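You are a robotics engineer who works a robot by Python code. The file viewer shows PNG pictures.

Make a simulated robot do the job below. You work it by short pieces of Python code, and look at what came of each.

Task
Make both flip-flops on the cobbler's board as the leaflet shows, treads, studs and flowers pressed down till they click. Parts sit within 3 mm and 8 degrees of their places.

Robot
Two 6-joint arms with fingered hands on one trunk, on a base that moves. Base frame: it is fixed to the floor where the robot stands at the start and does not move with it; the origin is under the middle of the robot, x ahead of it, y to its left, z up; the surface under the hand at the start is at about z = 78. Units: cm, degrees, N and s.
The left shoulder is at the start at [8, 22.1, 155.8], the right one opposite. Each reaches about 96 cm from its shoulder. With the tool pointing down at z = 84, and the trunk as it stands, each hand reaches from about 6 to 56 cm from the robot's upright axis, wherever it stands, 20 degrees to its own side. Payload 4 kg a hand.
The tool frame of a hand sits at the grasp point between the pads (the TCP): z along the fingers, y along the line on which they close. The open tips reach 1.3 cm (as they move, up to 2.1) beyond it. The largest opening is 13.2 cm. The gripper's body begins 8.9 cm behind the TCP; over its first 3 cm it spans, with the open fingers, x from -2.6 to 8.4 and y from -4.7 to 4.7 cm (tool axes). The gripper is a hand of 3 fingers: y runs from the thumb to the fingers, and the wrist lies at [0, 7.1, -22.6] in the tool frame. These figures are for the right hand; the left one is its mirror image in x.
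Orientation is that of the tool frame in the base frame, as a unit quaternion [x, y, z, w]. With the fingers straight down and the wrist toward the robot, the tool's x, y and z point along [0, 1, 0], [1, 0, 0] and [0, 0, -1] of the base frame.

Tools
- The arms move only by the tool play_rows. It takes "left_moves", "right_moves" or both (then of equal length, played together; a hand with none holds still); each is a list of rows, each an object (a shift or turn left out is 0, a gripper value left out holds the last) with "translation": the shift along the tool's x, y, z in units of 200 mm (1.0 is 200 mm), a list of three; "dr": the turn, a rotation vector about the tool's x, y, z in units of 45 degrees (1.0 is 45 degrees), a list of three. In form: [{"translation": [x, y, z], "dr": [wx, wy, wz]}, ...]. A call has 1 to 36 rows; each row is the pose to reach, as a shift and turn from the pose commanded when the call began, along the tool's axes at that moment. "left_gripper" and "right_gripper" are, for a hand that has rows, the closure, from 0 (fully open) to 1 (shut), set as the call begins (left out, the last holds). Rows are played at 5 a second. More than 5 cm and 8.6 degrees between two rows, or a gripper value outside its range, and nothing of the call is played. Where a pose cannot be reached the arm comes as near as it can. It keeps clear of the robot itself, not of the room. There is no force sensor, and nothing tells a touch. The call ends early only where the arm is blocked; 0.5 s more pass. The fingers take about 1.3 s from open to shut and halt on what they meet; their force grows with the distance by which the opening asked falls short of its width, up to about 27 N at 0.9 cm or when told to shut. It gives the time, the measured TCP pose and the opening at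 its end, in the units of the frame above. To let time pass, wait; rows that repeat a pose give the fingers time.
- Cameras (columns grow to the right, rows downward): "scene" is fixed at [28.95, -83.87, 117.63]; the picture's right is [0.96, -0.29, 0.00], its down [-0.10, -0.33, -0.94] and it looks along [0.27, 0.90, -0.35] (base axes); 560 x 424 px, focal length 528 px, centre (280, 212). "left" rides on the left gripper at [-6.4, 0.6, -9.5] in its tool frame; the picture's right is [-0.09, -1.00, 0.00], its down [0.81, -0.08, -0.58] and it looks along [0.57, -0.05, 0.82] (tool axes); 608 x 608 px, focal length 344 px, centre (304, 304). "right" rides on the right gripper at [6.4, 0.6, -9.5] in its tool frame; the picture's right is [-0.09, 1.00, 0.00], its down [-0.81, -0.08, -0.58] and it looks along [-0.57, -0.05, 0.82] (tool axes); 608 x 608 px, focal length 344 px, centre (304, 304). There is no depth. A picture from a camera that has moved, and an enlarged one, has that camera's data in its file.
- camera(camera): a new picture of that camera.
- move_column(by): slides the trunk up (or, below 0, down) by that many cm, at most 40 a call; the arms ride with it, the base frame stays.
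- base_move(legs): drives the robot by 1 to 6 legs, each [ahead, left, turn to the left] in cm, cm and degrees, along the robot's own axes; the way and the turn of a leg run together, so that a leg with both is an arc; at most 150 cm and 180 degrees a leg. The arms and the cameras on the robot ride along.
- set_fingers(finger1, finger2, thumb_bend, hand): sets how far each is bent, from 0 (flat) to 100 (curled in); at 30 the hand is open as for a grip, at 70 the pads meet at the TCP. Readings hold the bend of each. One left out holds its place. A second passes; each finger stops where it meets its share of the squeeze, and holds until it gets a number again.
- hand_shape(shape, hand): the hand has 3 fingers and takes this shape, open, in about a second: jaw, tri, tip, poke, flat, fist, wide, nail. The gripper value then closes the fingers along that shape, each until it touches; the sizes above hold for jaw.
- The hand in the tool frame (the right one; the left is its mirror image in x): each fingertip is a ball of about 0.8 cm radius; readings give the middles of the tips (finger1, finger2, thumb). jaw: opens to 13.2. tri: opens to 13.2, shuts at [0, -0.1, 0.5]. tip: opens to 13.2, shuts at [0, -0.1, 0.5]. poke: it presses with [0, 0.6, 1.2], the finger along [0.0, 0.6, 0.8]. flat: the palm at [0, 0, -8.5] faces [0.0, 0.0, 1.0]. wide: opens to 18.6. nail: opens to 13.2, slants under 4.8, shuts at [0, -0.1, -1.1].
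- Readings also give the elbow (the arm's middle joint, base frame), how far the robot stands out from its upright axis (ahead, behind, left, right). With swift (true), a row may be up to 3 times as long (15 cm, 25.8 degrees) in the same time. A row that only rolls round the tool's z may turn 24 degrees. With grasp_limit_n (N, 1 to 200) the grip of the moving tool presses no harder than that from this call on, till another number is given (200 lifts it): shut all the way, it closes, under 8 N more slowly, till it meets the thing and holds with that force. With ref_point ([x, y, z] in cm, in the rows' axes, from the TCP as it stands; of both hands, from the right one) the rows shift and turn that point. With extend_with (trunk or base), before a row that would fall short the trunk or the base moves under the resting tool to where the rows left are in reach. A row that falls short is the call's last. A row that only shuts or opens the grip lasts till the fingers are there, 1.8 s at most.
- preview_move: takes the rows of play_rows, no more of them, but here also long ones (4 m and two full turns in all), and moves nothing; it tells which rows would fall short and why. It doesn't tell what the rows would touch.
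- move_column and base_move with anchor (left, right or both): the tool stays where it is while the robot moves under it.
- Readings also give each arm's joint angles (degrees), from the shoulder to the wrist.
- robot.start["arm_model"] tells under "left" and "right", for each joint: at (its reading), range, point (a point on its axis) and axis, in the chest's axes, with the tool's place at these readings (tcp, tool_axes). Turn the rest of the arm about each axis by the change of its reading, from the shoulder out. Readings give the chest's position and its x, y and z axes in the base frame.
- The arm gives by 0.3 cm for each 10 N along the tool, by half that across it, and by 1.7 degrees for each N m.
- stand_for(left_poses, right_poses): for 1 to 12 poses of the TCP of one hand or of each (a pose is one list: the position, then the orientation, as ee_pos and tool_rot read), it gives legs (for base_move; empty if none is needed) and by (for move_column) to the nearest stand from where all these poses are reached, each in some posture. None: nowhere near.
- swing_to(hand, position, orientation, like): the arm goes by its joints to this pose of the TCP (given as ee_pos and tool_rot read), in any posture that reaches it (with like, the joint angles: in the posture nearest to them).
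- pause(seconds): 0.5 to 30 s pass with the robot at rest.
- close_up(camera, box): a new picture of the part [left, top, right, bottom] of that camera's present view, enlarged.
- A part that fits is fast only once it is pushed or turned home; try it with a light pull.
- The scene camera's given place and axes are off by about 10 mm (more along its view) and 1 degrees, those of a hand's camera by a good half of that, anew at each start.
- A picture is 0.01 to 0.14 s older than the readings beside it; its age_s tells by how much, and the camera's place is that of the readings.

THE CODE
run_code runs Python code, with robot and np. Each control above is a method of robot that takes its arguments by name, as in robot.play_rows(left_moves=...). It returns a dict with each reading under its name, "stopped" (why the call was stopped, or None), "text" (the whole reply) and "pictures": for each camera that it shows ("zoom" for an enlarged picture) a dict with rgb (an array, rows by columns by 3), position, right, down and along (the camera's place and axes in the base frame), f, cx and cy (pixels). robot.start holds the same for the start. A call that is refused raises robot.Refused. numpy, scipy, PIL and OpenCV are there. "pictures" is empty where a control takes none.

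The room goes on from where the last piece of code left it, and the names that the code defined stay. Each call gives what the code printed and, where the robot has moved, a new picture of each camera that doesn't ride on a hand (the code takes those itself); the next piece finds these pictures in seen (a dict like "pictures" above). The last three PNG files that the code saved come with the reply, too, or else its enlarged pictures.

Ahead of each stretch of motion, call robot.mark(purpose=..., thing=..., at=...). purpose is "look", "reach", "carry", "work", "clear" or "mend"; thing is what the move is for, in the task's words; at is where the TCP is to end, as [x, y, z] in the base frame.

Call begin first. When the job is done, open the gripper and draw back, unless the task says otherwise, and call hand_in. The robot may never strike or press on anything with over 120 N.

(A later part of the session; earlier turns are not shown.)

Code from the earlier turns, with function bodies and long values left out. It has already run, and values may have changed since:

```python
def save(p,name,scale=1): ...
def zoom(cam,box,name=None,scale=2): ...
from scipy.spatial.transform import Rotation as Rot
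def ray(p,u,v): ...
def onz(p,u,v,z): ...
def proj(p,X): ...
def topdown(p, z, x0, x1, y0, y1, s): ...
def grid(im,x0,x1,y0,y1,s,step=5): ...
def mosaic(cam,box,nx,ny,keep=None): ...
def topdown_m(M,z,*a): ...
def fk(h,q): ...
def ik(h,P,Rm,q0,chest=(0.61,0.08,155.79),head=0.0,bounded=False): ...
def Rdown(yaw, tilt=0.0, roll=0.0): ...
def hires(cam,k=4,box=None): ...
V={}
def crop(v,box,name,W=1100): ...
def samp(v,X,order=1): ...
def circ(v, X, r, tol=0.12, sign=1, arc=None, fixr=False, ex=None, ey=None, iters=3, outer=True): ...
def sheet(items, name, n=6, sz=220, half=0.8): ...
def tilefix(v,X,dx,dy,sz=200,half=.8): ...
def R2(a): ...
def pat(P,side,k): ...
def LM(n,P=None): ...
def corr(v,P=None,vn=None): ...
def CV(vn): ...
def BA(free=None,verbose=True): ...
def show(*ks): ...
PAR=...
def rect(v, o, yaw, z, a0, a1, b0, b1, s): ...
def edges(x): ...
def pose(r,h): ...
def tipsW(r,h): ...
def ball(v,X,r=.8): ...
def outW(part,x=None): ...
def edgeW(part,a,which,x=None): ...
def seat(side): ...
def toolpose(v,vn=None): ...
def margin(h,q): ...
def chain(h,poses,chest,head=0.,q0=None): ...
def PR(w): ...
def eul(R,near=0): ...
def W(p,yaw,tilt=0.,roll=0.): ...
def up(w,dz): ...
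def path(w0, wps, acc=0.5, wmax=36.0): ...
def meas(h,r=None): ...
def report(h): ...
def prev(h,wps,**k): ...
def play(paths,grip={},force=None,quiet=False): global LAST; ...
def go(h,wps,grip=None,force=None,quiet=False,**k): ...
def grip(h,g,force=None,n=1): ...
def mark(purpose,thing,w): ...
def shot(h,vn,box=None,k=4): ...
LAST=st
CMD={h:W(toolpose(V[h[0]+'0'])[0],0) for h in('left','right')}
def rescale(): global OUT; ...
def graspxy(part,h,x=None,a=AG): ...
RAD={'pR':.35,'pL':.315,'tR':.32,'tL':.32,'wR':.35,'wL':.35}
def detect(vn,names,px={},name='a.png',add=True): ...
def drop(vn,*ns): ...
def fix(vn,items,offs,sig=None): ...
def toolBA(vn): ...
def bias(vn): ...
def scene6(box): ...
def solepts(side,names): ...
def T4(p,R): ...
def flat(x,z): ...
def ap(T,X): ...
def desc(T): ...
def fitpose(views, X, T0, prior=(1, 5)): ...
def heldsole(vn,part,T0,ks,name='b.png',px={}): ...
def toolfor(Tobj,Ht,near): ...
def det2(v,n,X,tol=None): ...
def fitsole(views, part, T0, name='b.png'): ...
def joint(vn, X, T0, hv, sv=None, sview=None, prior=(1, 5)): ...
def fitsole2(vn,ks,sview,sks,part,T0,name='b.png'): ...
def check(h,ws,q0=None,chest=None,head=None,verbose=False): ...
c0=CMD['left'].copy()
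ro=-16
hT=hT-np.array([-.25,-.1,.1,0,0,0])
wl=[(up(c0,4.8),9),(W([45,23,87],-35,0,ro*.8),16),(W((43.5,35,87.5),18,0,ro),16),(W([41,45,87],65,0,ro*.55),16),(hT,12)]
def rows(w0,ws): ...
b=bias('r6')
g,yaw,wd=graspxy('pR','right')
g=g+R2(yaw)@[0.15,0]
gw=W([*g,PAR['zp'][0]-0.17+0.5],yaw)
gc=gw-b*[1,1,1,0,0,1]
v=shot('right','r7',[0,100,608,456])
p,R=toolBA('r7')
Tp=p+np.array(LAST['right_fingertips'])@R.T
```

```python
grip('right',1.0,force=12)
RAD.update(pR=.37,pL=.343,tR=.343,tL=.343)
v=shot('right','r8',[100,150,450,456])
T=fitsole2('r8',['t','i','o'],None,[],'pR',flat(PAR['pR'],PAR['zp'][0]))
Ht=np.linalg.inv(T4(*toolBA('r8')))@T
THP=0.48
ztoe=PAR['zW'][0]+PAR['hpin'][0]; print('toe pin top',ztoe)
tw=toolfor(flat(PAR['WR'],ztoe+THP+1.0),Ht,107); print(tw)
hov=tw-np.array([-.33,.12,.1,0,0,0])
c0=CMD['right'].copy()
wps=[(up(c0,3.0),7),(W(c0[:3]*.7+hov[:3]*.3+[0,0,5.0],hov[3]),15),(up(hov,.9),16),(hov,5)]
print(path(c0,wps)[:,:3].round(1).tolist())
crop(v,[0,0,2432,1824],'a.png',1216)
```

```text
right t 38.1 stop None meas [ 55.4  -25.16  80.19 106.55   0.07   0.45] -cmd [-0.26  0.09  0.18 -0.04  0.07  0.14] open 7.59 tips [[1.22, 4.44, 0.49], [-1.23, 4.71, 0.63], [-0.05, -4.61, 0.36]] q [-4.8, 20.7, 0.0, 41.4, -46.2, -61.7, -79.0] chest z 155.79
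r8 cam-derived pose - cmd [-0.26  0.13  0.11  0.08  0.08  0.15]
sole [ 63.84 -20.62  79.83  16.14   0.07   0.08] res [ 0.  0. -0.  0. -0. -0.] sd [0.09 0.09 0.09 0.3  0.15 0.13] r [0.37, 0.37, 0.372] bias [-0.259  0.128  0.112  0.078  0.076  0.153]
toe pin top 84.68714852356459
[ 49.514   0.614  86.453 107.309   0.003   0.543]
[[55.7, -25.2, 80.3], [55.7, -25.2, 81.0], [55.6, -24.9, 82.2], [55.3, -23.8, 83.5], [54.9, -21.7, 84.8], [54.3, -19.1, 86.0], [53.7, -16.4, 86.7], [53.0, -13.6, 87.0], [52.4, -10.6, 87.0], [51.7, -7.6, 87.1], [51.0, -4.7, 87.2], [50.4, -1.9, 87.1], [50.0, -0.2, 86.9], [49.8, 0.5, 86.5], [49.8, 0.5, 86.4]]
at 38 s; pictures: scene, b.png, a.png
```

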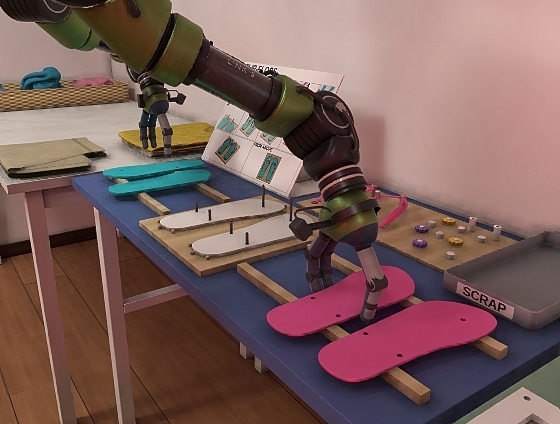

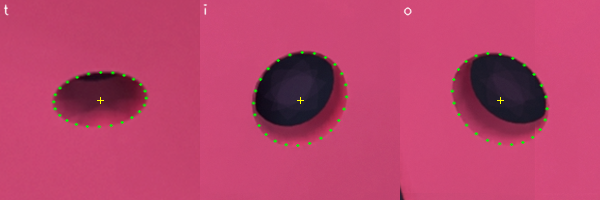

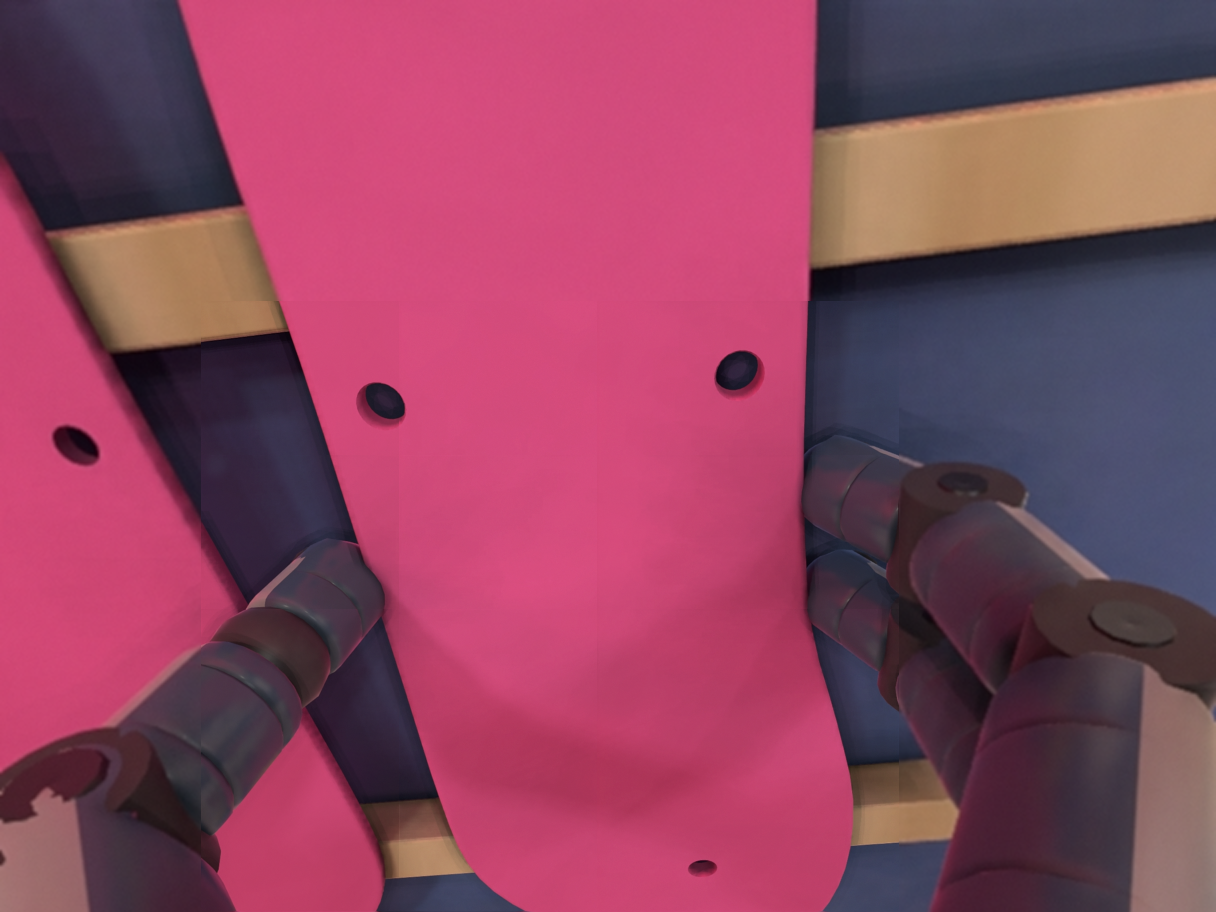

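```python
if prev('right',wps):
    mark('carry','right pink layer',up(tw,-5.4))
    go('right',wps)
    v=shot('right','r9'); crop(v,[0,0,2432,2432],'a.png',1216)
    sv=scene6([185,165,325,262]); crop(sv,np.array([185,165,325,262])*6,'c.png',1300)
```

```text
15 rows; every row is in reach
right t 42.5 stop None meas [ 49.73   0.4   86.42 107.02   0.07   0.45] -cmd [-0.11 -0.09  0.07 -0.29  0.06 -0.09] open 7.41 tips [[1.23, 4.33, 0.43], [-1.18, 4.66, 0.49], [-0.05, -4.61, 0.36]] q [-36.7, 21.6, 0.0, 51.9, -37.7, -89.6, -64.6] chest z 155.66
r9 cam-derived pose - cmd [-0.18  0.09  0.06 -0.2   0.1  -0.  ]
at 42 s; pictures: scene, a.png, c.png
```

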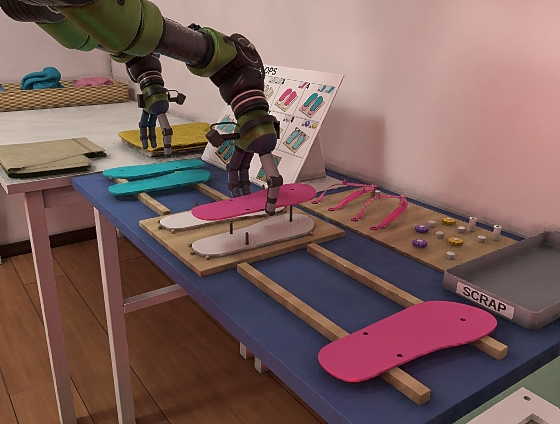

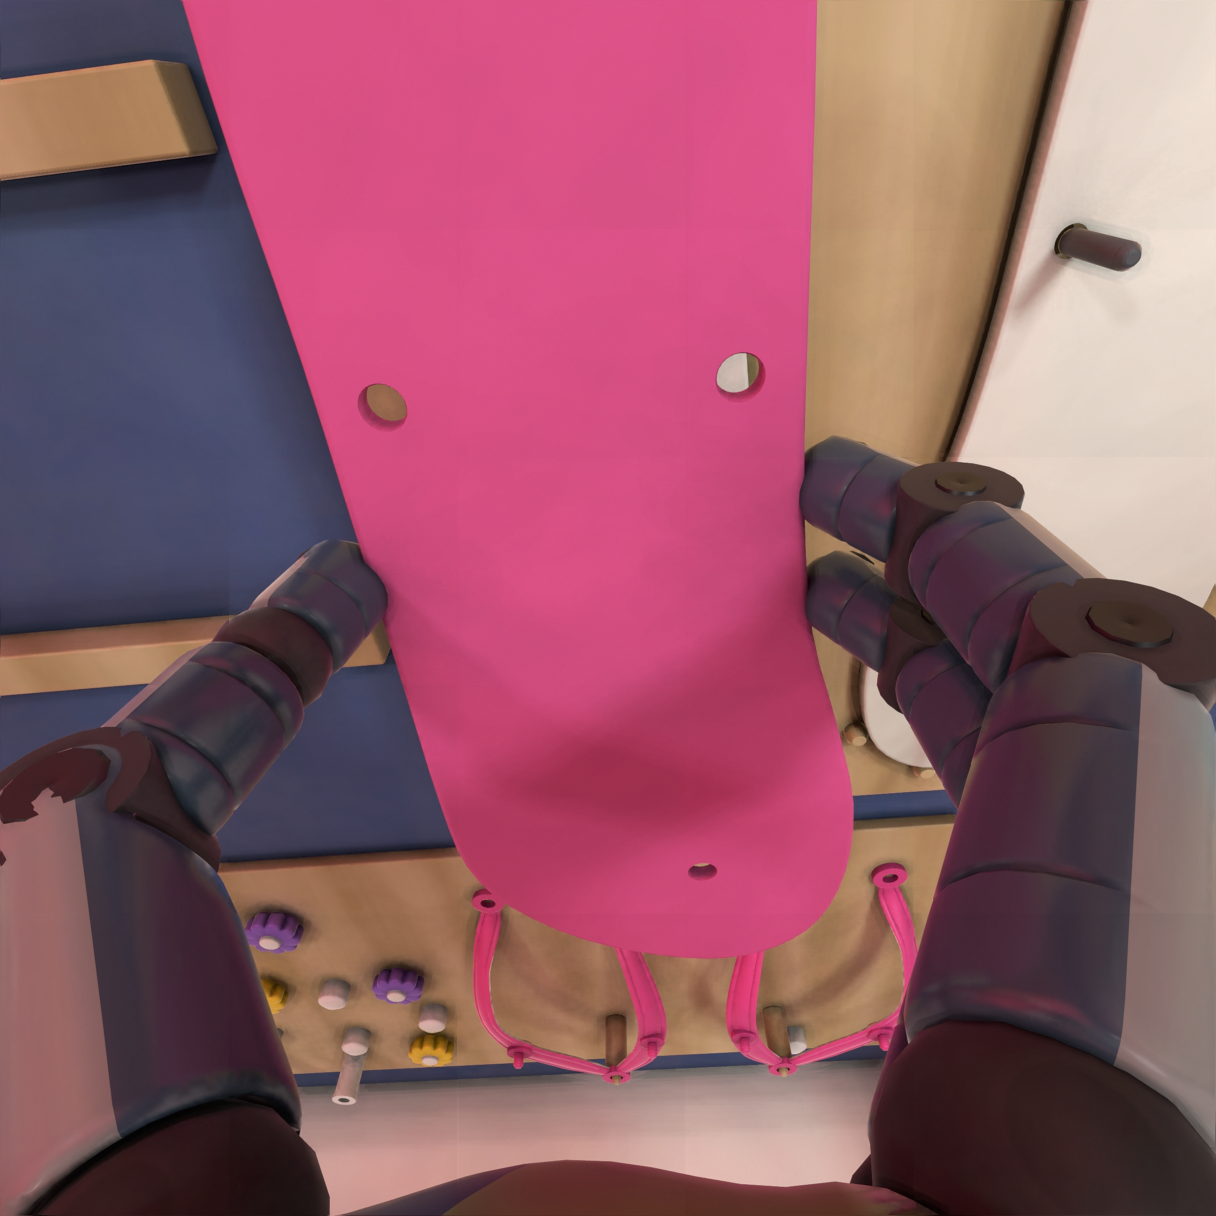

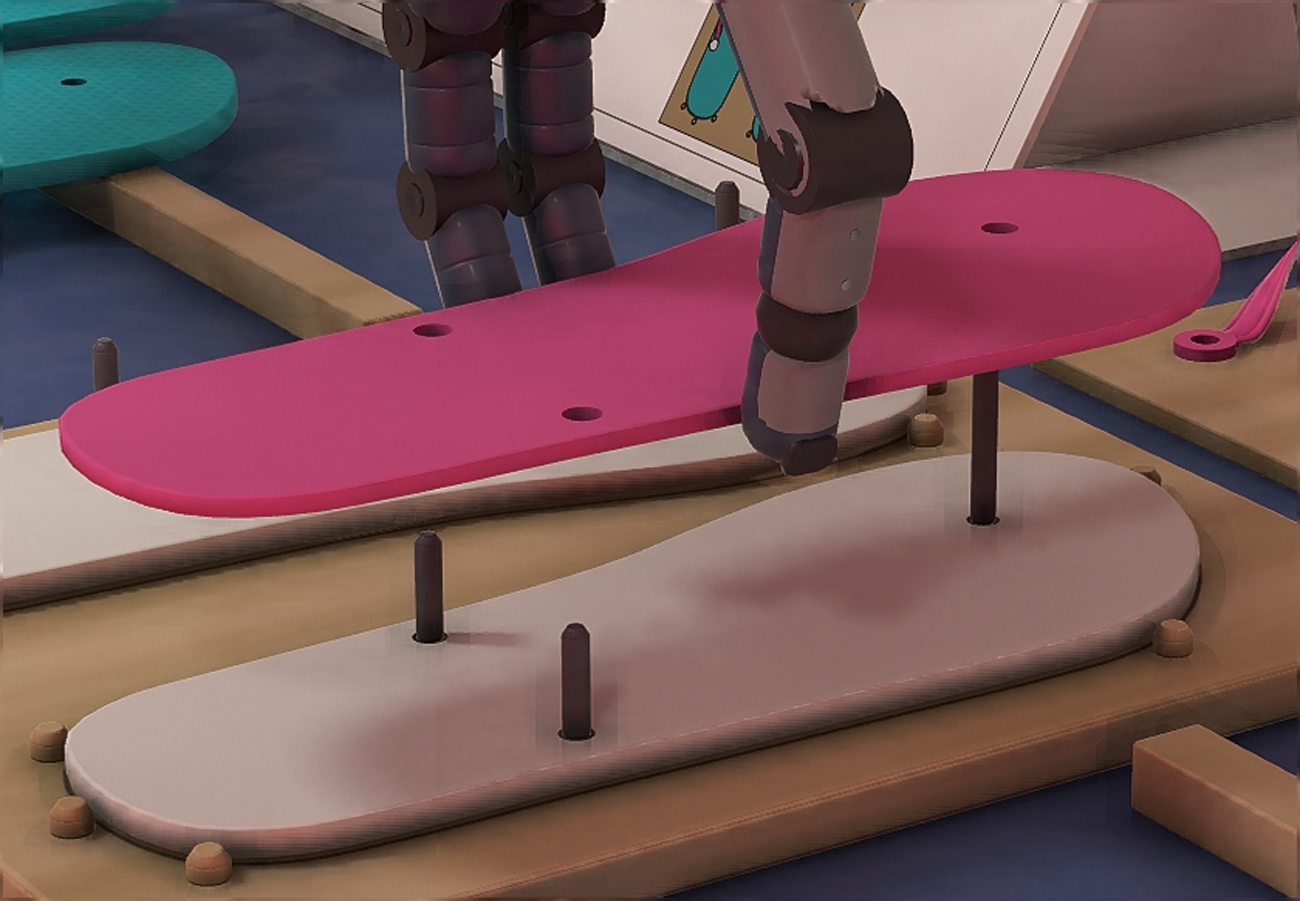

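```python
def det1(v,n,X,tol=None):
    if n.startswith('ring'): return circ(v,X,.33,tol=tol or .12)
    key=n[0].lower()+n[1:2]
    if n[0]=='g': return circ(v,X,.25,tol=tol or .07,sign=-1,outer=False)
    if n[-1]=='^': return circ(v,X,.115,tol=tol or .05,sign=0,outer=False,fixr=True)
    if key[0]=='w': return circ(v,X,.35,tol=tol or .15,arc=100,fixr=True)
    return circ(v,X,RAD[key],tol=tol or .1,sign=0 if (key[0]=='p' or v['cam']=='scene') else 1,fixr=True)
it=detect('r9',['WL_i','WL_i^','ringBl','gL2'],px={'WL_i':(1071,242),'WL_i^':(1131,256),'gL2':(860,741)},name='a.png')
T=fitsole2('r9',['t','i','o'],sv,['t','i','o'],'pR',T4(*toolBA('r9'))@Ht)
def offsets(T,part,th):
    X=solepts(part[1],['t','i','o']); B=ap(T,X-[0,0,th]); P=np.array([LM(part+'_'+k+'^') for k in'tio']); print('hole bottoms - pin tips\n',np.round(B-P,2)); return B-P
offsets(T,'WR',THP)
```

```text
WL_i d [ 0.   -0.01] r 0.350 q 0.000
WL_i^ d [0.01 0.02] r 0.115 q 0.012
ringBl d [-0.06 -0.02] r 0.329 q 0.004
gL2 d [-0.05 -0.01] r 0.249 q 0.005
sole [58.09  5.12 86.24 16.49 -0.26 -0.06] res [-0.2 -0.   0.2 -0.  -0.1  0.2 -0.5 -0.1 -0.3  0.1 -0.2  0.6  1.9  0.8 -1.6 -1.2 -0.2 -0.3  0.2  0.4] sd [0.01 0.02 0.01 0.24 0.08 0.05] r [0.37, 0.37, 0.37, 0.37, 0.37, 0.37] bias [-0.179  0.051  0.115 -0.159  0.117 -0.018]
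hole bottoms - pin tips
 [[ 0.2  -0.09  1.07]
 [ 0.18 -0.03  3.64]
 [ 0.16 -0.04  3.64]]
at 42 s; pictures: a.png, b.png
```

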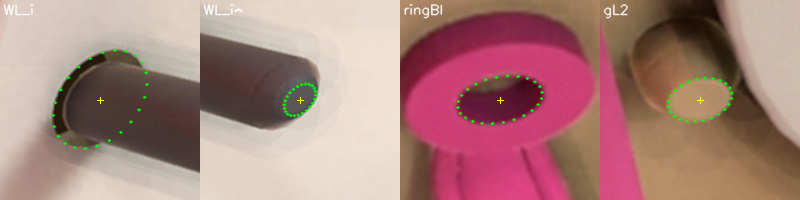

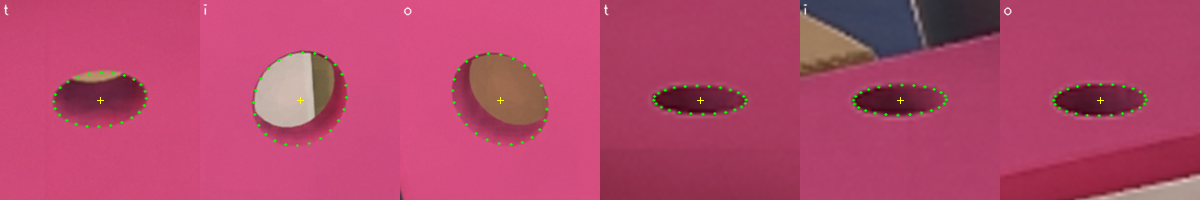

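```python
Ht=np.linalg.inv(T4(*toolBA('r9')))@T; b=bias('r9')
def soletool(part,z,Ht,near): return toolfor(flat(PAR[part],z),Ht,near)
w1=soletool('WR',ztoe+THP+0.45,Ht,107)-b; w2=soletool('WR',PAR['zW'][0]+PAR['hpin'][1]+THP+0.45,Ht,107)-b+[0.07,0,0,0,0,0]
print(w1-CMD['right'],w2-CMD['right'])
go('right',[(w1,1.5),(up(w1,-1),2),(w2,3)],acc=0.3)
v=shot('right','r10'); crop(v,[0,0,2432,2432],'a.png',1216)
sv=scene6([185,185,325,262]); crop(sv,np.array([185,185,325,262])*6,'c.png',1300)
```

```text
[-0.172  0.05  -0.583  0.288  0.256 -0.059] [-0.102  0.05  -3.203  0.288  0.256 -0.059]
right t 44.8 stop None meas [ 49.36   0.55  83.28 107.61   0.09   0.57] -cmd [-0.38  0.01  0.13  0.01 -0.17  0.08] open 7.34 tips [[1.23, 4.33, 0.43], [-1.21, 4.61, 0.53], [-0.05, -4.61, 0.36]] q [-37.0, 25.0, 0.0, 40.7, -38.1, -83.2, -59.9] chest z 155.66
r10 cam-derived pose - cmd [-0.24 -0.01  0.07  0.03 -0.25  0.09]
at 45 s; pictures: scene, a.png, c.png
```

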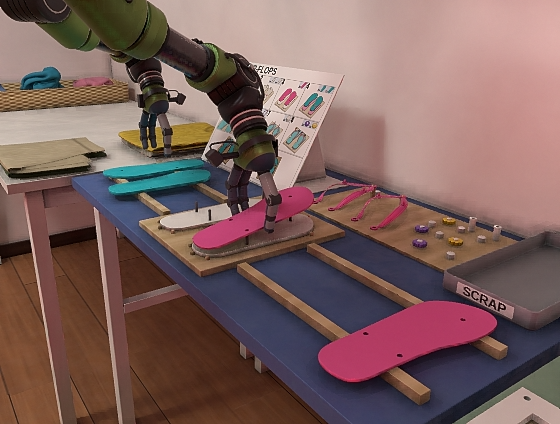

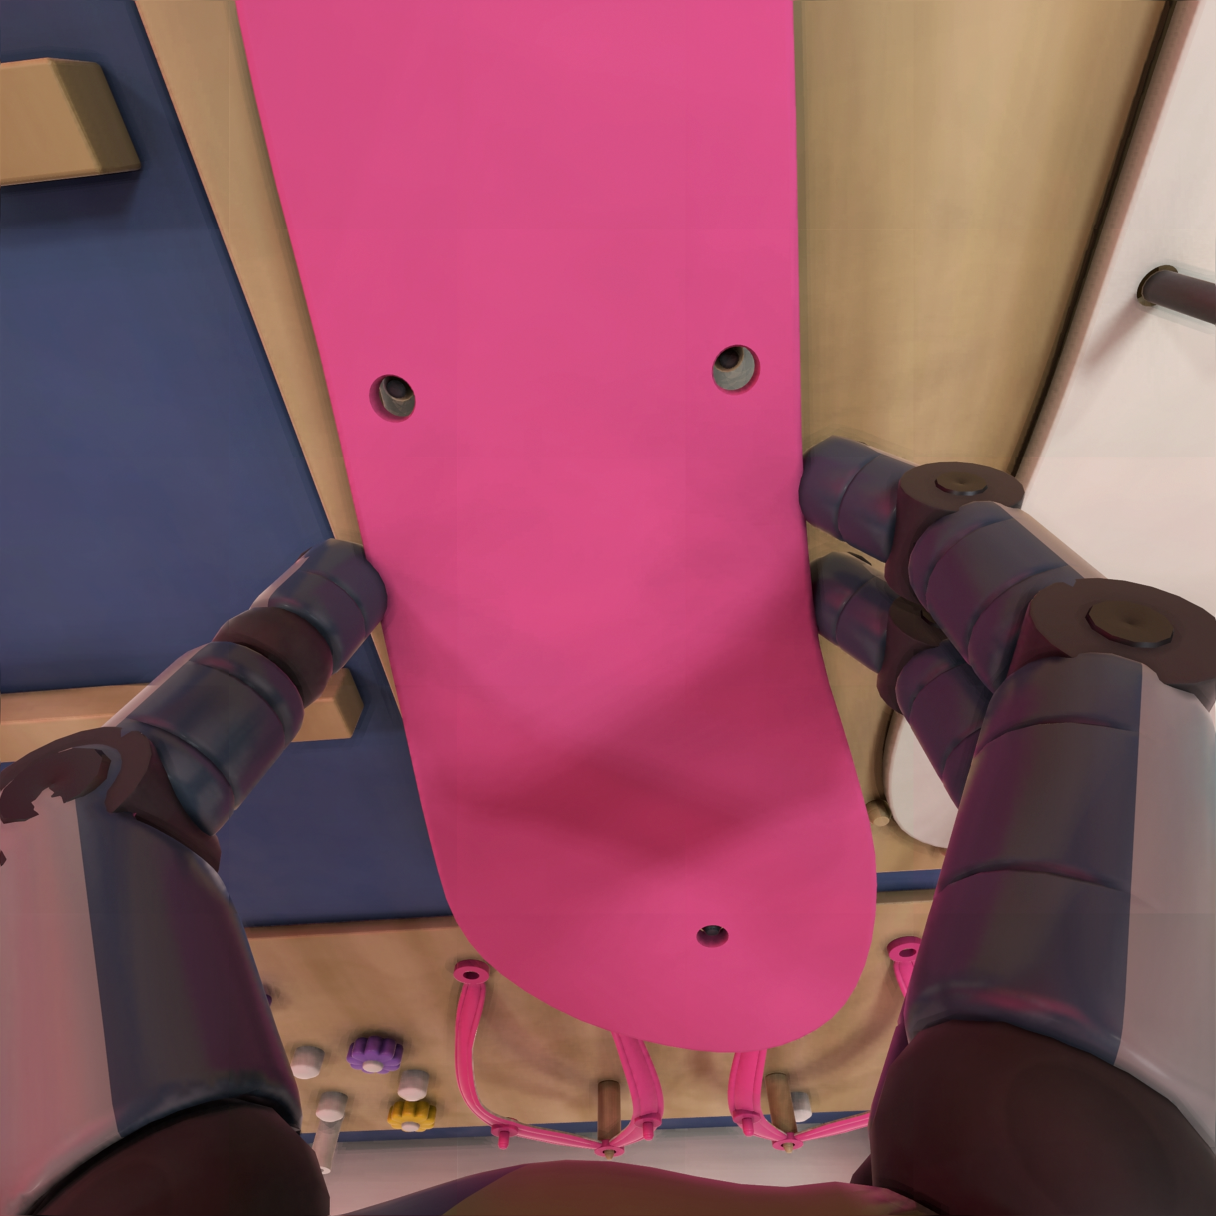

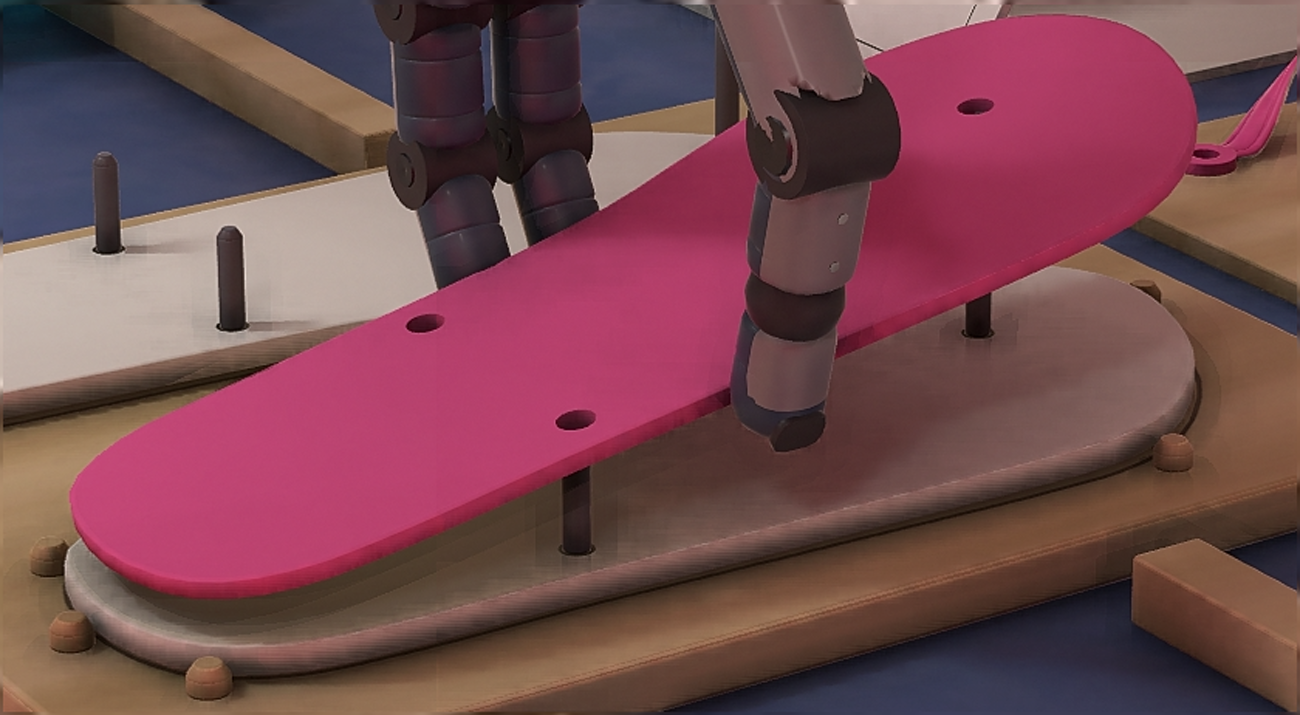

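```python
zoom('right',[311,423,401,513],'a.png',1.6)
T0=T4(*toolBA('r10'))@Ht
T0=T0@T4([-9.3,0,0],Rot.from_euler('y',-13,degrees=True).as_matrix())@T4([9.3,0,0],np.eye(3))
def fitsole3(vn,sview,part,T0,hpx,spx=None,name='b.png'):
    X=solepts(part[1],['t','i','o']); v=CV(vn)
    T,_,_=joint(vn,X,T0,([0,1,2],np.array(hpx,float)*2),prior=(3,30))
    for rep in range(2):
        items=[];o=[]
        for vv in(CV(vn),sview):
            if vv is None: o.append(None); continue
            uv=[]
            for k,x in zip('tio',ap(T,X)):
                c=circ(vv,x,RAD[part],tol=.15 if vv['cam']=='scene' else .1,sign=0 if (part[0]=='p' or vv['cam']=='scene') else 1,fixr=True,ex=T[:3,0],ey=T[:3,1]); items.append((k,vv,c)); uv.append(c['uv'])
            o.append(([0,1,2],np.array(uv)))
        T,r,sd=joint(vn,X,T,o[0],o[1],sview,prior=(3,30))
    sheet(items,name,6,230)
    print('sole',desc(T),'res',np.round(r,1),'bias',bias(vn)); return T
T=fitsole3('r10',sv,'pR',T0,[(712,936),(736,369),(392,398)])
offsets(T,'WR',THP)
TW=fitsole([(sv,['t','o'])],'wR',flat(PAR['WR'],PAR['zW'][0]),name='c.png') if False else None
for k in('t','o'):
    c=det1(sv,'WR_'+k,LM('WR_'+k),tol=.25); print(k,c['X']-LM('WR_'+k),c['q'])
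```

```text
sole [ 57.62   5.15  84.87  17.01 -11.36  -1.38] res [-0.8  0.4 -0.1 -2.4  0.6  1.6 -0.3  1.5  2.7 -2.1 -1.2  0.3] bias [-0.32  -0.01   0.099  0.108 -0.349  0.115]
hole bottoms - pin tips
 [[-0.18 -0.04 -0.29]
 [ 0.07 -0.02 -0.17]
 [ 0.07 -0.02 -0.04]]
t [-0.081  0.076  0.   ] 0.00910412675424968
o [-0.002 -0.021  0.   ] 0.010295551567130745
at 45 s; pictures: a.png, b.png
```

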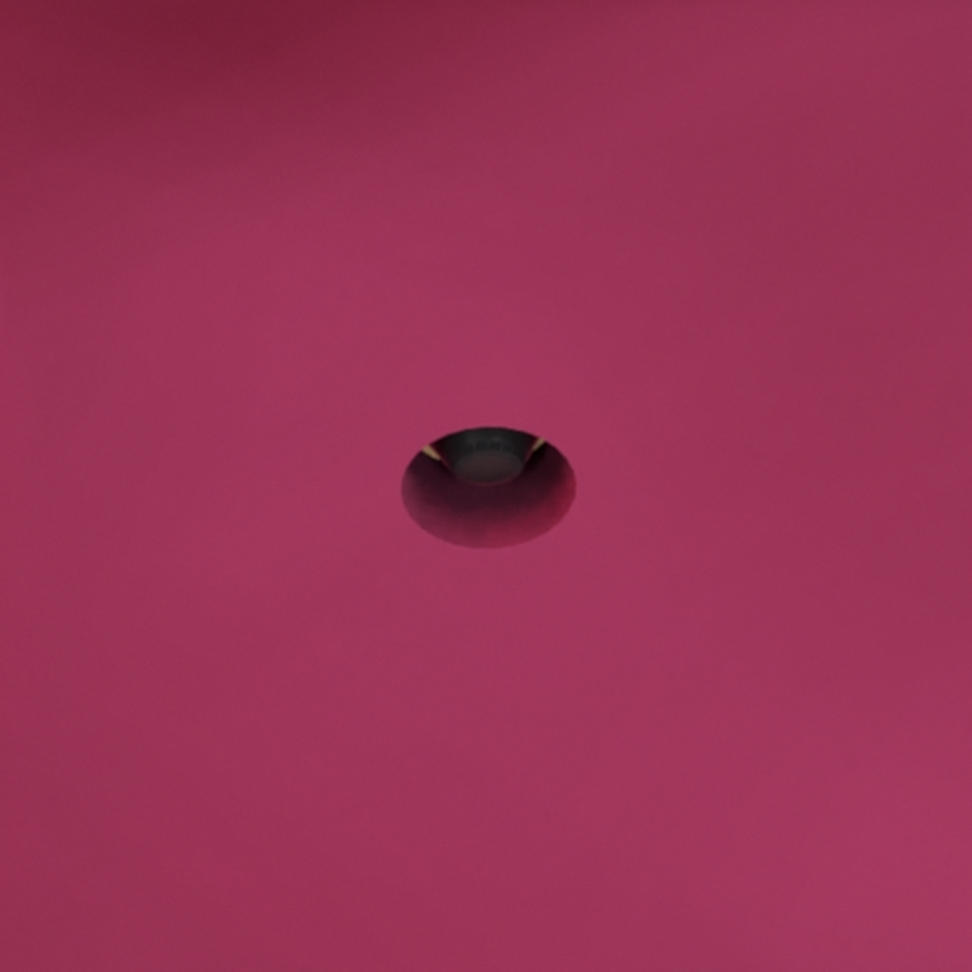

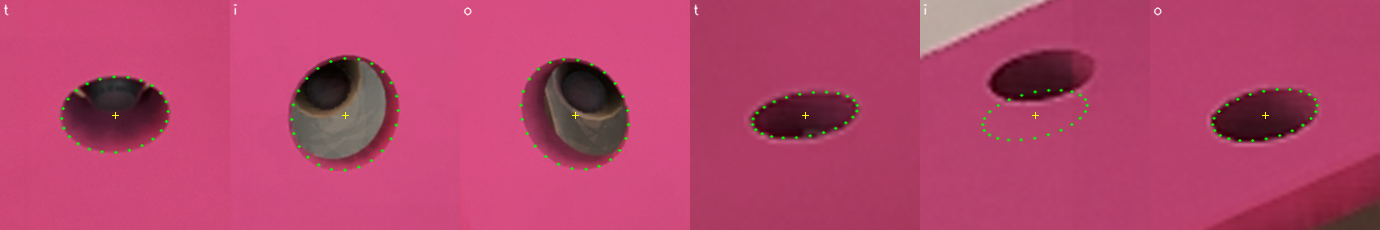

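```python
def fitsole3(vn,sview,part,T0,hpx=None,spx=None,name='b.png',ks='tio',sks='tio'):
    X=solepts(part[1],['t','i','o']); T=T0; hi=['tio'.index(k) for k in ks]; si=['tio'.index(k) for k in sks]
    if hpx is not None: T,_,_=joint(vn,X,T0,(hi,np.array(hpx,float)*2),None if spx is None else (si,np.array(spx,float)),sview,prior=(3,30))
    for rep in range(3):
        items=[];o=[]
        for vv,ii in((CV(vn),hi),(sview,si)):
            if vv is None or (rep==0 and hpx is None and vv['cam']=='scene'): o.append(None); continue
            uv=[]
            for k,x in zip(ii,ap(T,X[ii])):
                c=circ(vv,x,RAD[part],tol=.2 if (vv['cam']=='scene' or rep==0) and rep<2 else .1,sign=0 if (part[0]=='p' or vv['cam']=='scene') else 1,fixr=True,ex=T[:3,0],ey=T[:3,1]); items.append(('tio'[k],vv,c)); uv.append(c['uv'])
            o.append((ii,np.array(uv)))
        T,r,sd=joint(vn,X,T,o[0],o[1],sview,prior=(1,1.5) if o[1] is None else (3,30))
    sheet(items,name,6,230)
    print('sole',desc(T),'res',np.round(r,1),'bias',bias(vn)); return T
it=detect('r10',['WL_i','ringAr','ringBl'],name='c.png')
T=fitsole3('r10',sv,'pR',T,[(712,936),(736,369),(392,398)],np.array([(975,106),(425,323),(575,420)])/1.5476+1110)
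offsets(T,'WR',THP)
Ht=np.linalg.inv(T4(*toolBA('r10')))@T; b=bias('r10'); print(desc(np.linalg.inv(Ht)))
def solepose(part,zrear,pitch,fwd=0.,roll=0.,th=THP):
    # toe hole's middle on the toe pin's axis (+fwd), underside at the heel holes at zrear
    x=PAR[part]; R=Rot.from_euler('ZYX',[x[2],pitch,roll],degrees=True).as_matrix()
    toe=np.r_[x[:2]+R2(x[2])@[fwd,0],0]; p=toe-R@[0,0,-th/2]
    p[2]=zrear-(R@[-PAR['pat'][0],0,-th])[2]; return T4(p,R)
zr=PAR['zW'][0]+PAR['hpin'][1]
wps=[(toolfor(solepose('WR',zr+dz,pt,0.03),Ht,107)-b,1.5) for dz,pt in((.15,-9.8),(.25,-7),(.25,-3.5),(.25,0))]
for w,_ in wps: print(w-CMD['right'])
check('right',path(CMD['right'],wps,wmax=8),verbose=True)
wb=toolfor(solepose('WR',zr-1.6,0,0.03),Ht,107)-b
prev('right',wps+[(wb,3)],wmax=8)
```

```text
WL_i d [-0.02 -0.15] r 0.350 q 0.000
ringAr d [ 0.1  -0.04] r 0.326 q 0.008
ringBl d [ 0.02 -0.02] r 0.329 q 0.007
sole [ 57.65   5.22  84.89  17.06 -10.55   1.17] res [-0.1  0.  -0.   0.  -0.   0.1 -0.3  0.  -0.3  0.1 -0.2  0.1  0.2 -0.1  0.   0.  -0.1 -0.2] bias [-0.295  0.07   0.149  0.024 -0.124  0.051]
hole bottoms - pin tips
 [[-0.17  0.05 -0.27]
 [ 0.05  0.05  0.04]
 [ 0.09  0.06 -0.07]]
[  -9.32   -1.99    0.16 -179.65  -10.7  -178.38]
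[ 0.191  0.022  0.117 -0.5    0.762  1.143]
[ 0.146  0.008  0.061 -0.5    3.562  1.126]
[ 0.119  0.    -0.136 -0.498  7.062  1.105]
[ 0.126  0.002 -0.337 -0.494 10.562  1.084]
[[ 50   1  83 107   0   1 -36  27  37 -38 -82 -59   0  33]
 [ 50   1  83 107   1   1 -36  28  35 -38 -82 -59   0  33]
 [ 50   1  83 107   2   2 -36  30  31 -38 -82 -59   0  29]
 [ 50   1  83 107   4   2 -36  33  26 -38 -81 -59   0  24]
 [ 50   1  83 107   5   2 -36  37  18 -38 -79 -57   0  16]
 [ 50   1  83 107   7   2 -36  40  12 -38 -77 -57   0  10]
 [ 50   1  83 107   8   2 -35  40  12 -37 -77 -58   1  10]
 [ 50   1  83 107  10   2 -35  40  12 -37 -77 -59   1  10]
 [ 50   1  83 107  11   2 -35  40  12 -37 -77 -59   1  10]
 [ 50   1  83 107  11   2 -35  40  12 -37 -77 -59   1  10]]
min margin 10 max err 1.25 max step 8
13 rows; right hand would fall short: row 8, 9, 10, 11, 12, 13 (row 8: the arm is stretched; short by 0.5 cm and 2.0 degrees; the last pose is in reach with the trunk moved by -15.0 cm; with extend_with the robot looks for a place from which the rows are in reach)
right fingertips at the last pose, as now bent (base frame): [[47.0, 4.4, 80.6], [49.2, 5.2, 80.2], [50.9, -3.9, 80.8]]
at 45 s; pictures: scene, c.png, b.png
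```

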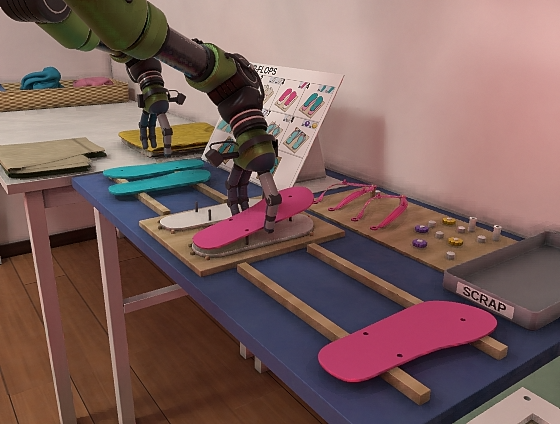

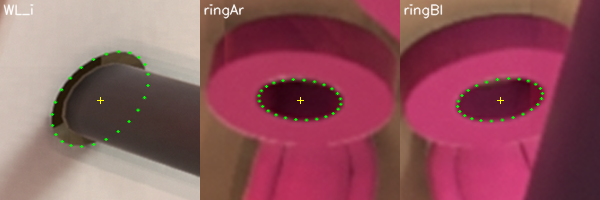

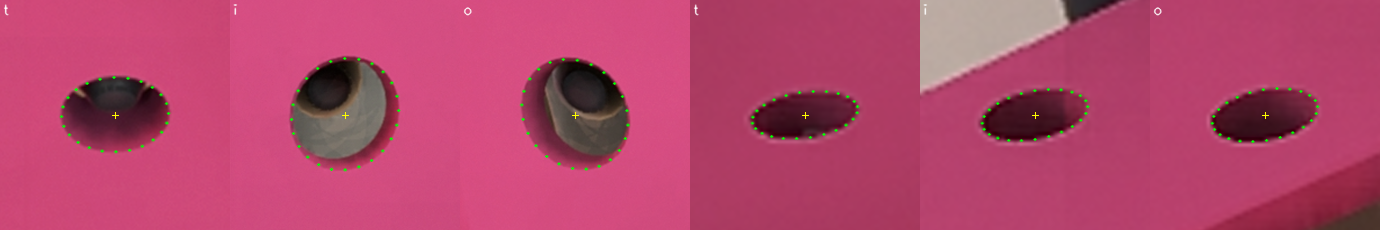

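```python
v=CV('r10'); items=[]; Ti=np.linalg.inv(T)
for k,px in(('t',(712.3,932)),('i',(728,357)),('o',(397,387))):
    z=LM('WR_'+k+'^')[2]; c=circ(v,onz(v,px[0]*2,px[1]*2,z),.115,tol=.05,sign=0,outer=False,fixr=True); items.append((k,v,c))
    print(k,'tip moved',np.round(R2(-16.8)@(c['X']-LM('WR_'+k+'^'))[:2],2),'in layer frame rel. hole',np.round(ap(Ti,c['X'])-solepts('R',[k])[0],2))
sheet(items,'a.png',3,420,half=.6)
# thickness of the layer from the bottom rim of the holes in the earlier view
v=CV('r7'); items=[]
for k in'io':
    for th in(.35,.4,.45,.5):
        c=circ(v,LM('pR_'+k)-[0,0,th],.37,tol=.1,arc=-70,fixr=True,outer=False); print(k,th,np.round(c['X']-LM('pR_'+k),3),c['q'])
    items.append((k,v,c))
sheet(items,'b.png',3,420,half=.6)
```

```text
t tip moved [-0.07  0.14] in layer frame rel. hole [ 0.13  0.05 -0.23]
i tip moved [-0.09 -0.05] in layer frame rel. hole [-0.16 -0.08 -0.49]
o tip moved [-0.04  0.02] in layer frame rel. hole [-0.13 -0.01 -0.39]
i 0.35 [-0.037 -0.04  -0.35 ] 0.003963249851680922
i 0.4 [-0.023 -0.027 -0.4  ] 0.003982189214146864
i 0.45 [-0.009 -0.015 -0.45 ] 0.0033466468106473912
i 0.5 [ 0.005 -0.002 -0.5  ] 0.0034226500420597994
o 0.35 [-0.05   0.035 -0.35 ] 0.0035844207694032404
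o 0.4 [-0.029  0.021 -0.4  ] 0.004065141860358862
o 0.45 [-0.008  0.007 -0.45 ] 0.0036317852367477588
o 0.5 [ 0.014 -0.005 -0.5  ] 0.0035309557453006013
at 45 s; pictures: a.png, b.png
```

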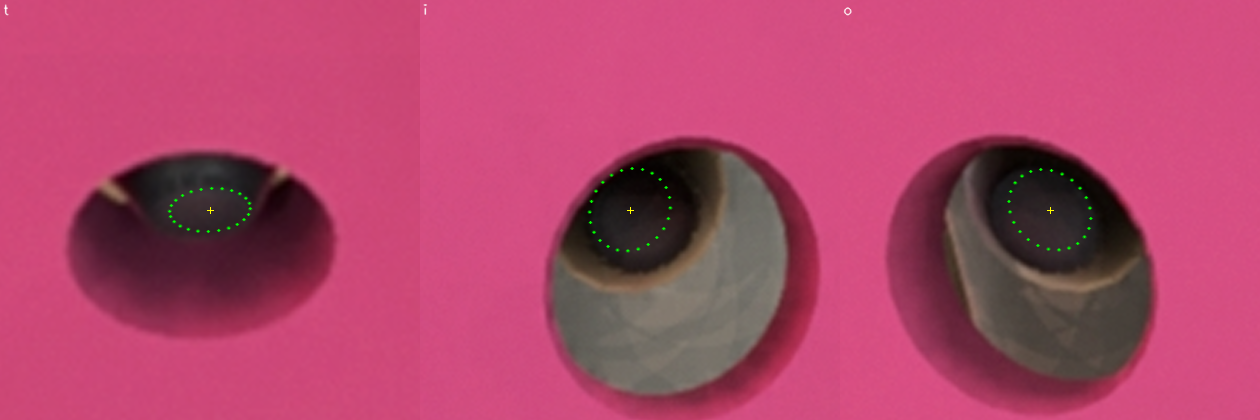

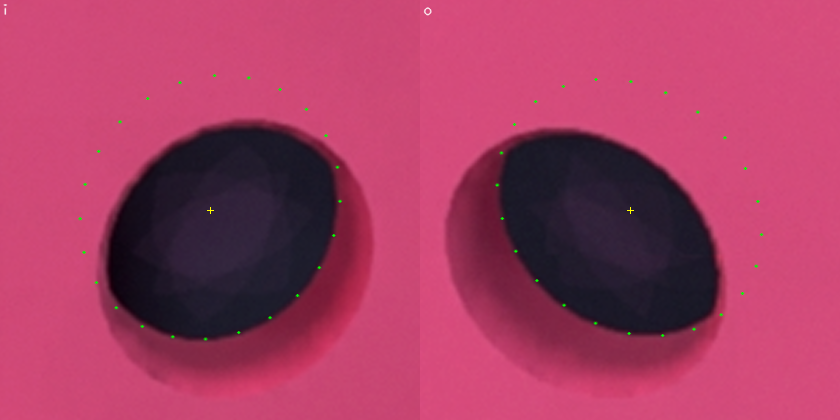

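```python
mark('mend','right pink layer',up(CMD['right'],2.2))
w=CMD['right']+np.array([.12,.03,2.6,0,0,0])
go('right',[(w-[0,0,2.2,0,0,0],1.5),(w,4)],acc=0.3)
v=shot('right','r11',[100,100,608,560]); crop(v,[0,0,2432,2432],'a.png',1216)
sv=scene6([185,165,325,262]); crop(sv,np.array([185,165,325,262])*6,'c.png',1300)
```

```text
right t 46.5 stop None meas [ 49.57   0.51  85.86 107.6    0.2    0.55] -cmd [-0.29 -0.06  0.11  0.01 -0.06  0.07] open 7.34 tips [[1.23, 4.33, 0.43], [-1.21, 4.61, 0.53], [-0.05, -4.61, 0.36]] q [-36.9, 22.0, 0.0, 50.3, -37.8, -88.5, -64.1] chest z 155.66
r11 cam-derived pose - cmd [-0.27  0.05  0.21  0.01  0.04  0.05]
at 46 s; pictures: scene, a.png, c.png
```

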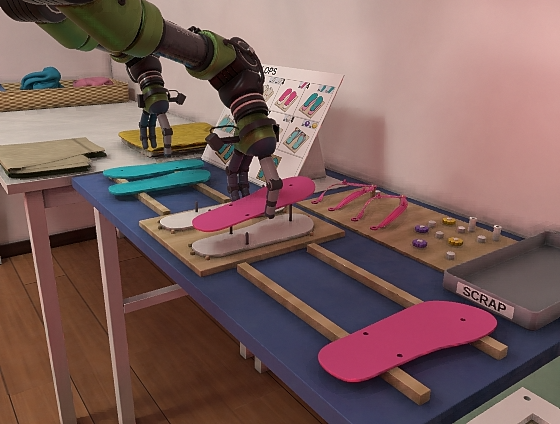

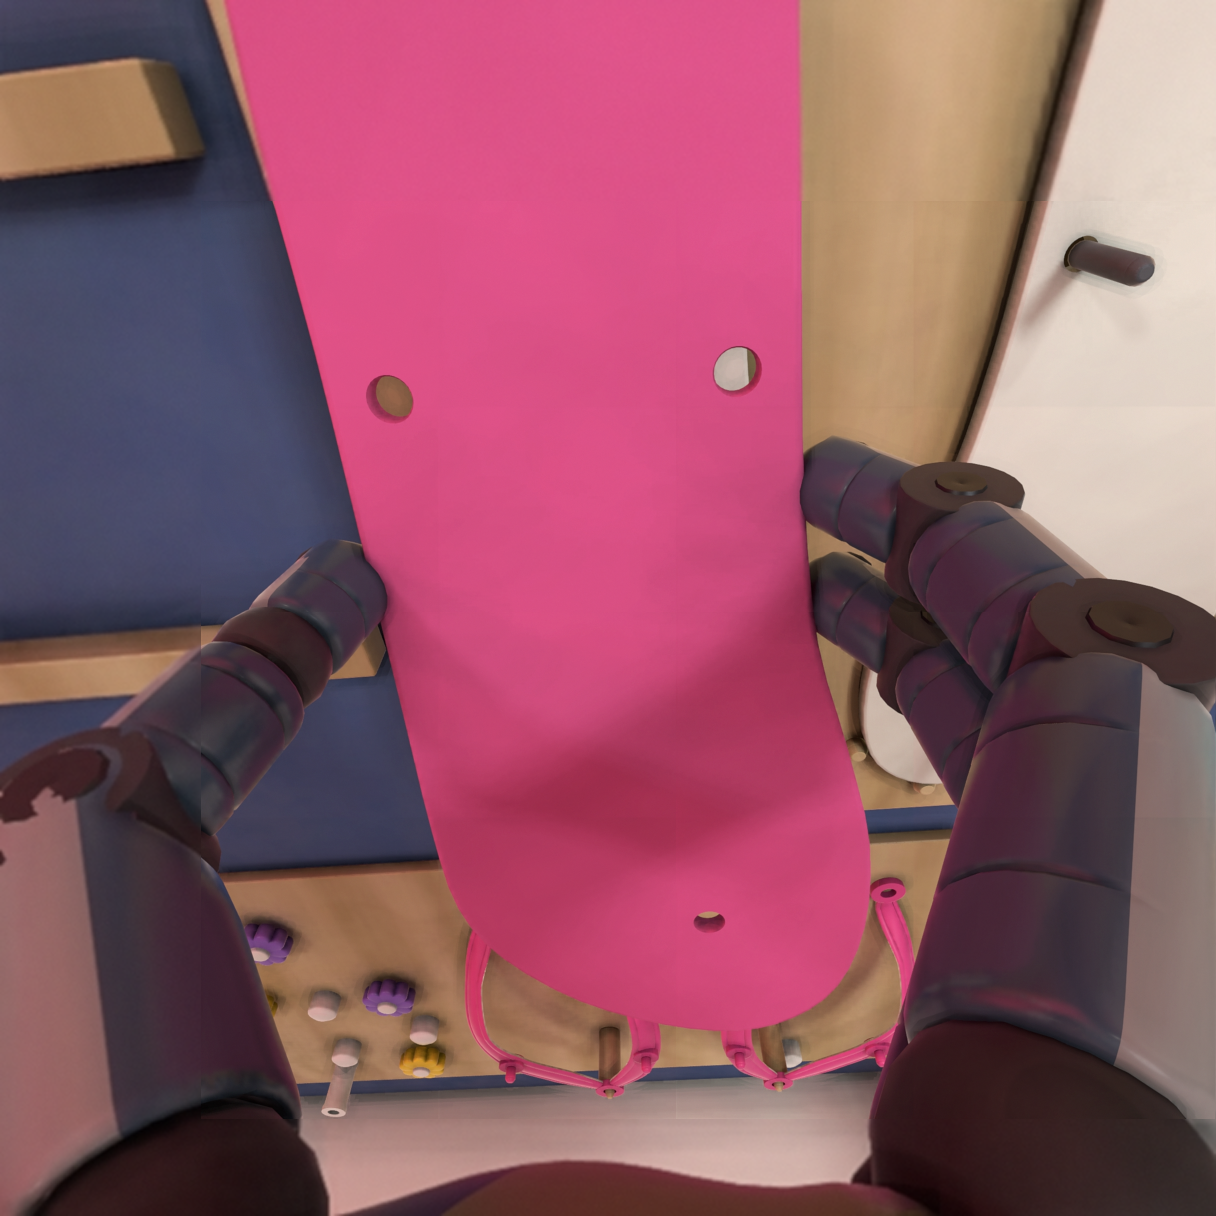

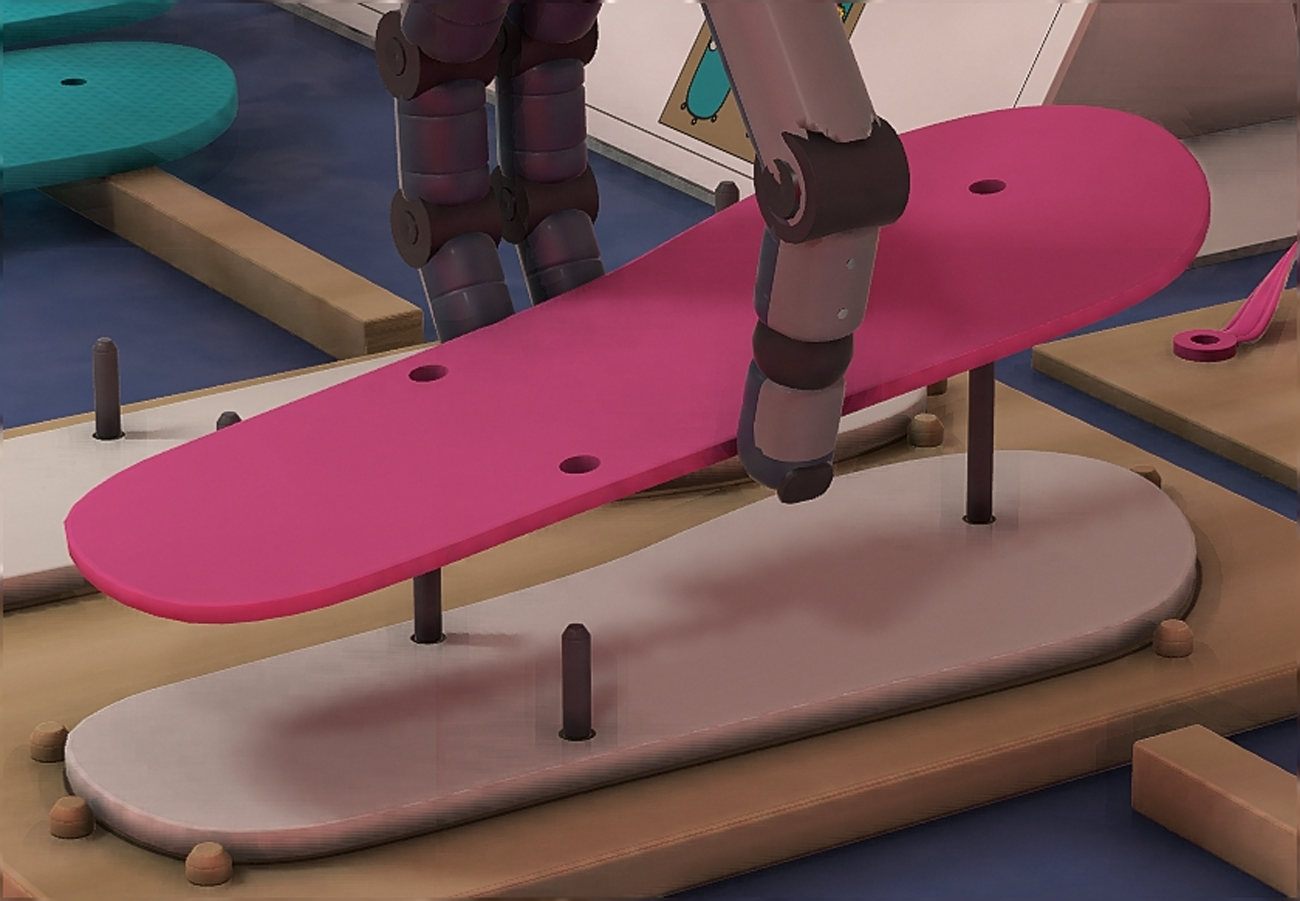

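```python
LAST=robot.move_column(by=-9,anchor='both'); print(LAST['stopped'])
report('right'); report('left')
v=shot('right','r12',[100,100,608,560])
V['s3']=hires('scene',6,[185,165,325,262]); sv=CV('s3')
it=detect('r12',['WL_i','ringBl'],name='c.png')
T=fitsole3('r12',sv,'pR',T4(*toolBA('r12'))@Ht,[(709,922),(737,370),(390,398)],np.array([(987,186),(428,373),(579,464)])/1.5476+1110)
```

```text
None
right t 48.4 stop None meas [ 49.54   0.54  85.95 107.6    0.2    0.55] -cmd [-0.32 -0.03  0.2   0.01 -0.06  0.07] open 7.34 tips [[1.23, 4.33, 0.43], [-1.21, 4.61, 0.53], [-0.05, -4.61, 0.36]] q [-36.9, 17.4, 0.0, 72.6, -38.8, -102.4, -75.1] chest z 147.06
left t 48.4 stop None meas [ 37.45  50.2   85.19 108.53  -0.09   0.13] -cmd [-0.41 -0.24  0.29 -0.17 -0.09  0.13] open 9.26 tips [[-1.21, 5.3, 0.63], [1.15, 5.35, 0.6], [-0.05, -5.55, 0.46]] q [52.2, 9.2, 0.0, 82.7, 35.6, -112.4, 64.2] chest z 147.06
r12 cam-derived pose - cmd [-0.25  0.09  0.26  0.03  0.02  0.03]
WL_i d [0.02 0.03] r 0.350 q 0.000
ringBl d [0.06 0.03] r 0.329 q 0.003
sole [ 57.59   5.05  84.91  12.83 -11.54   8.92] res [ 0.   0.  -1.2 -0.5  0.9  0.   1.8 -0.  -0.3 -2.1 -0.5 -2.6  0.3 -0.1 -0.5  1.1] bias [-0.727  0.423 -2.821 -2.93  -3.342 -7.658]
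at 48 s; pictures: scene, c.png, b.png
```

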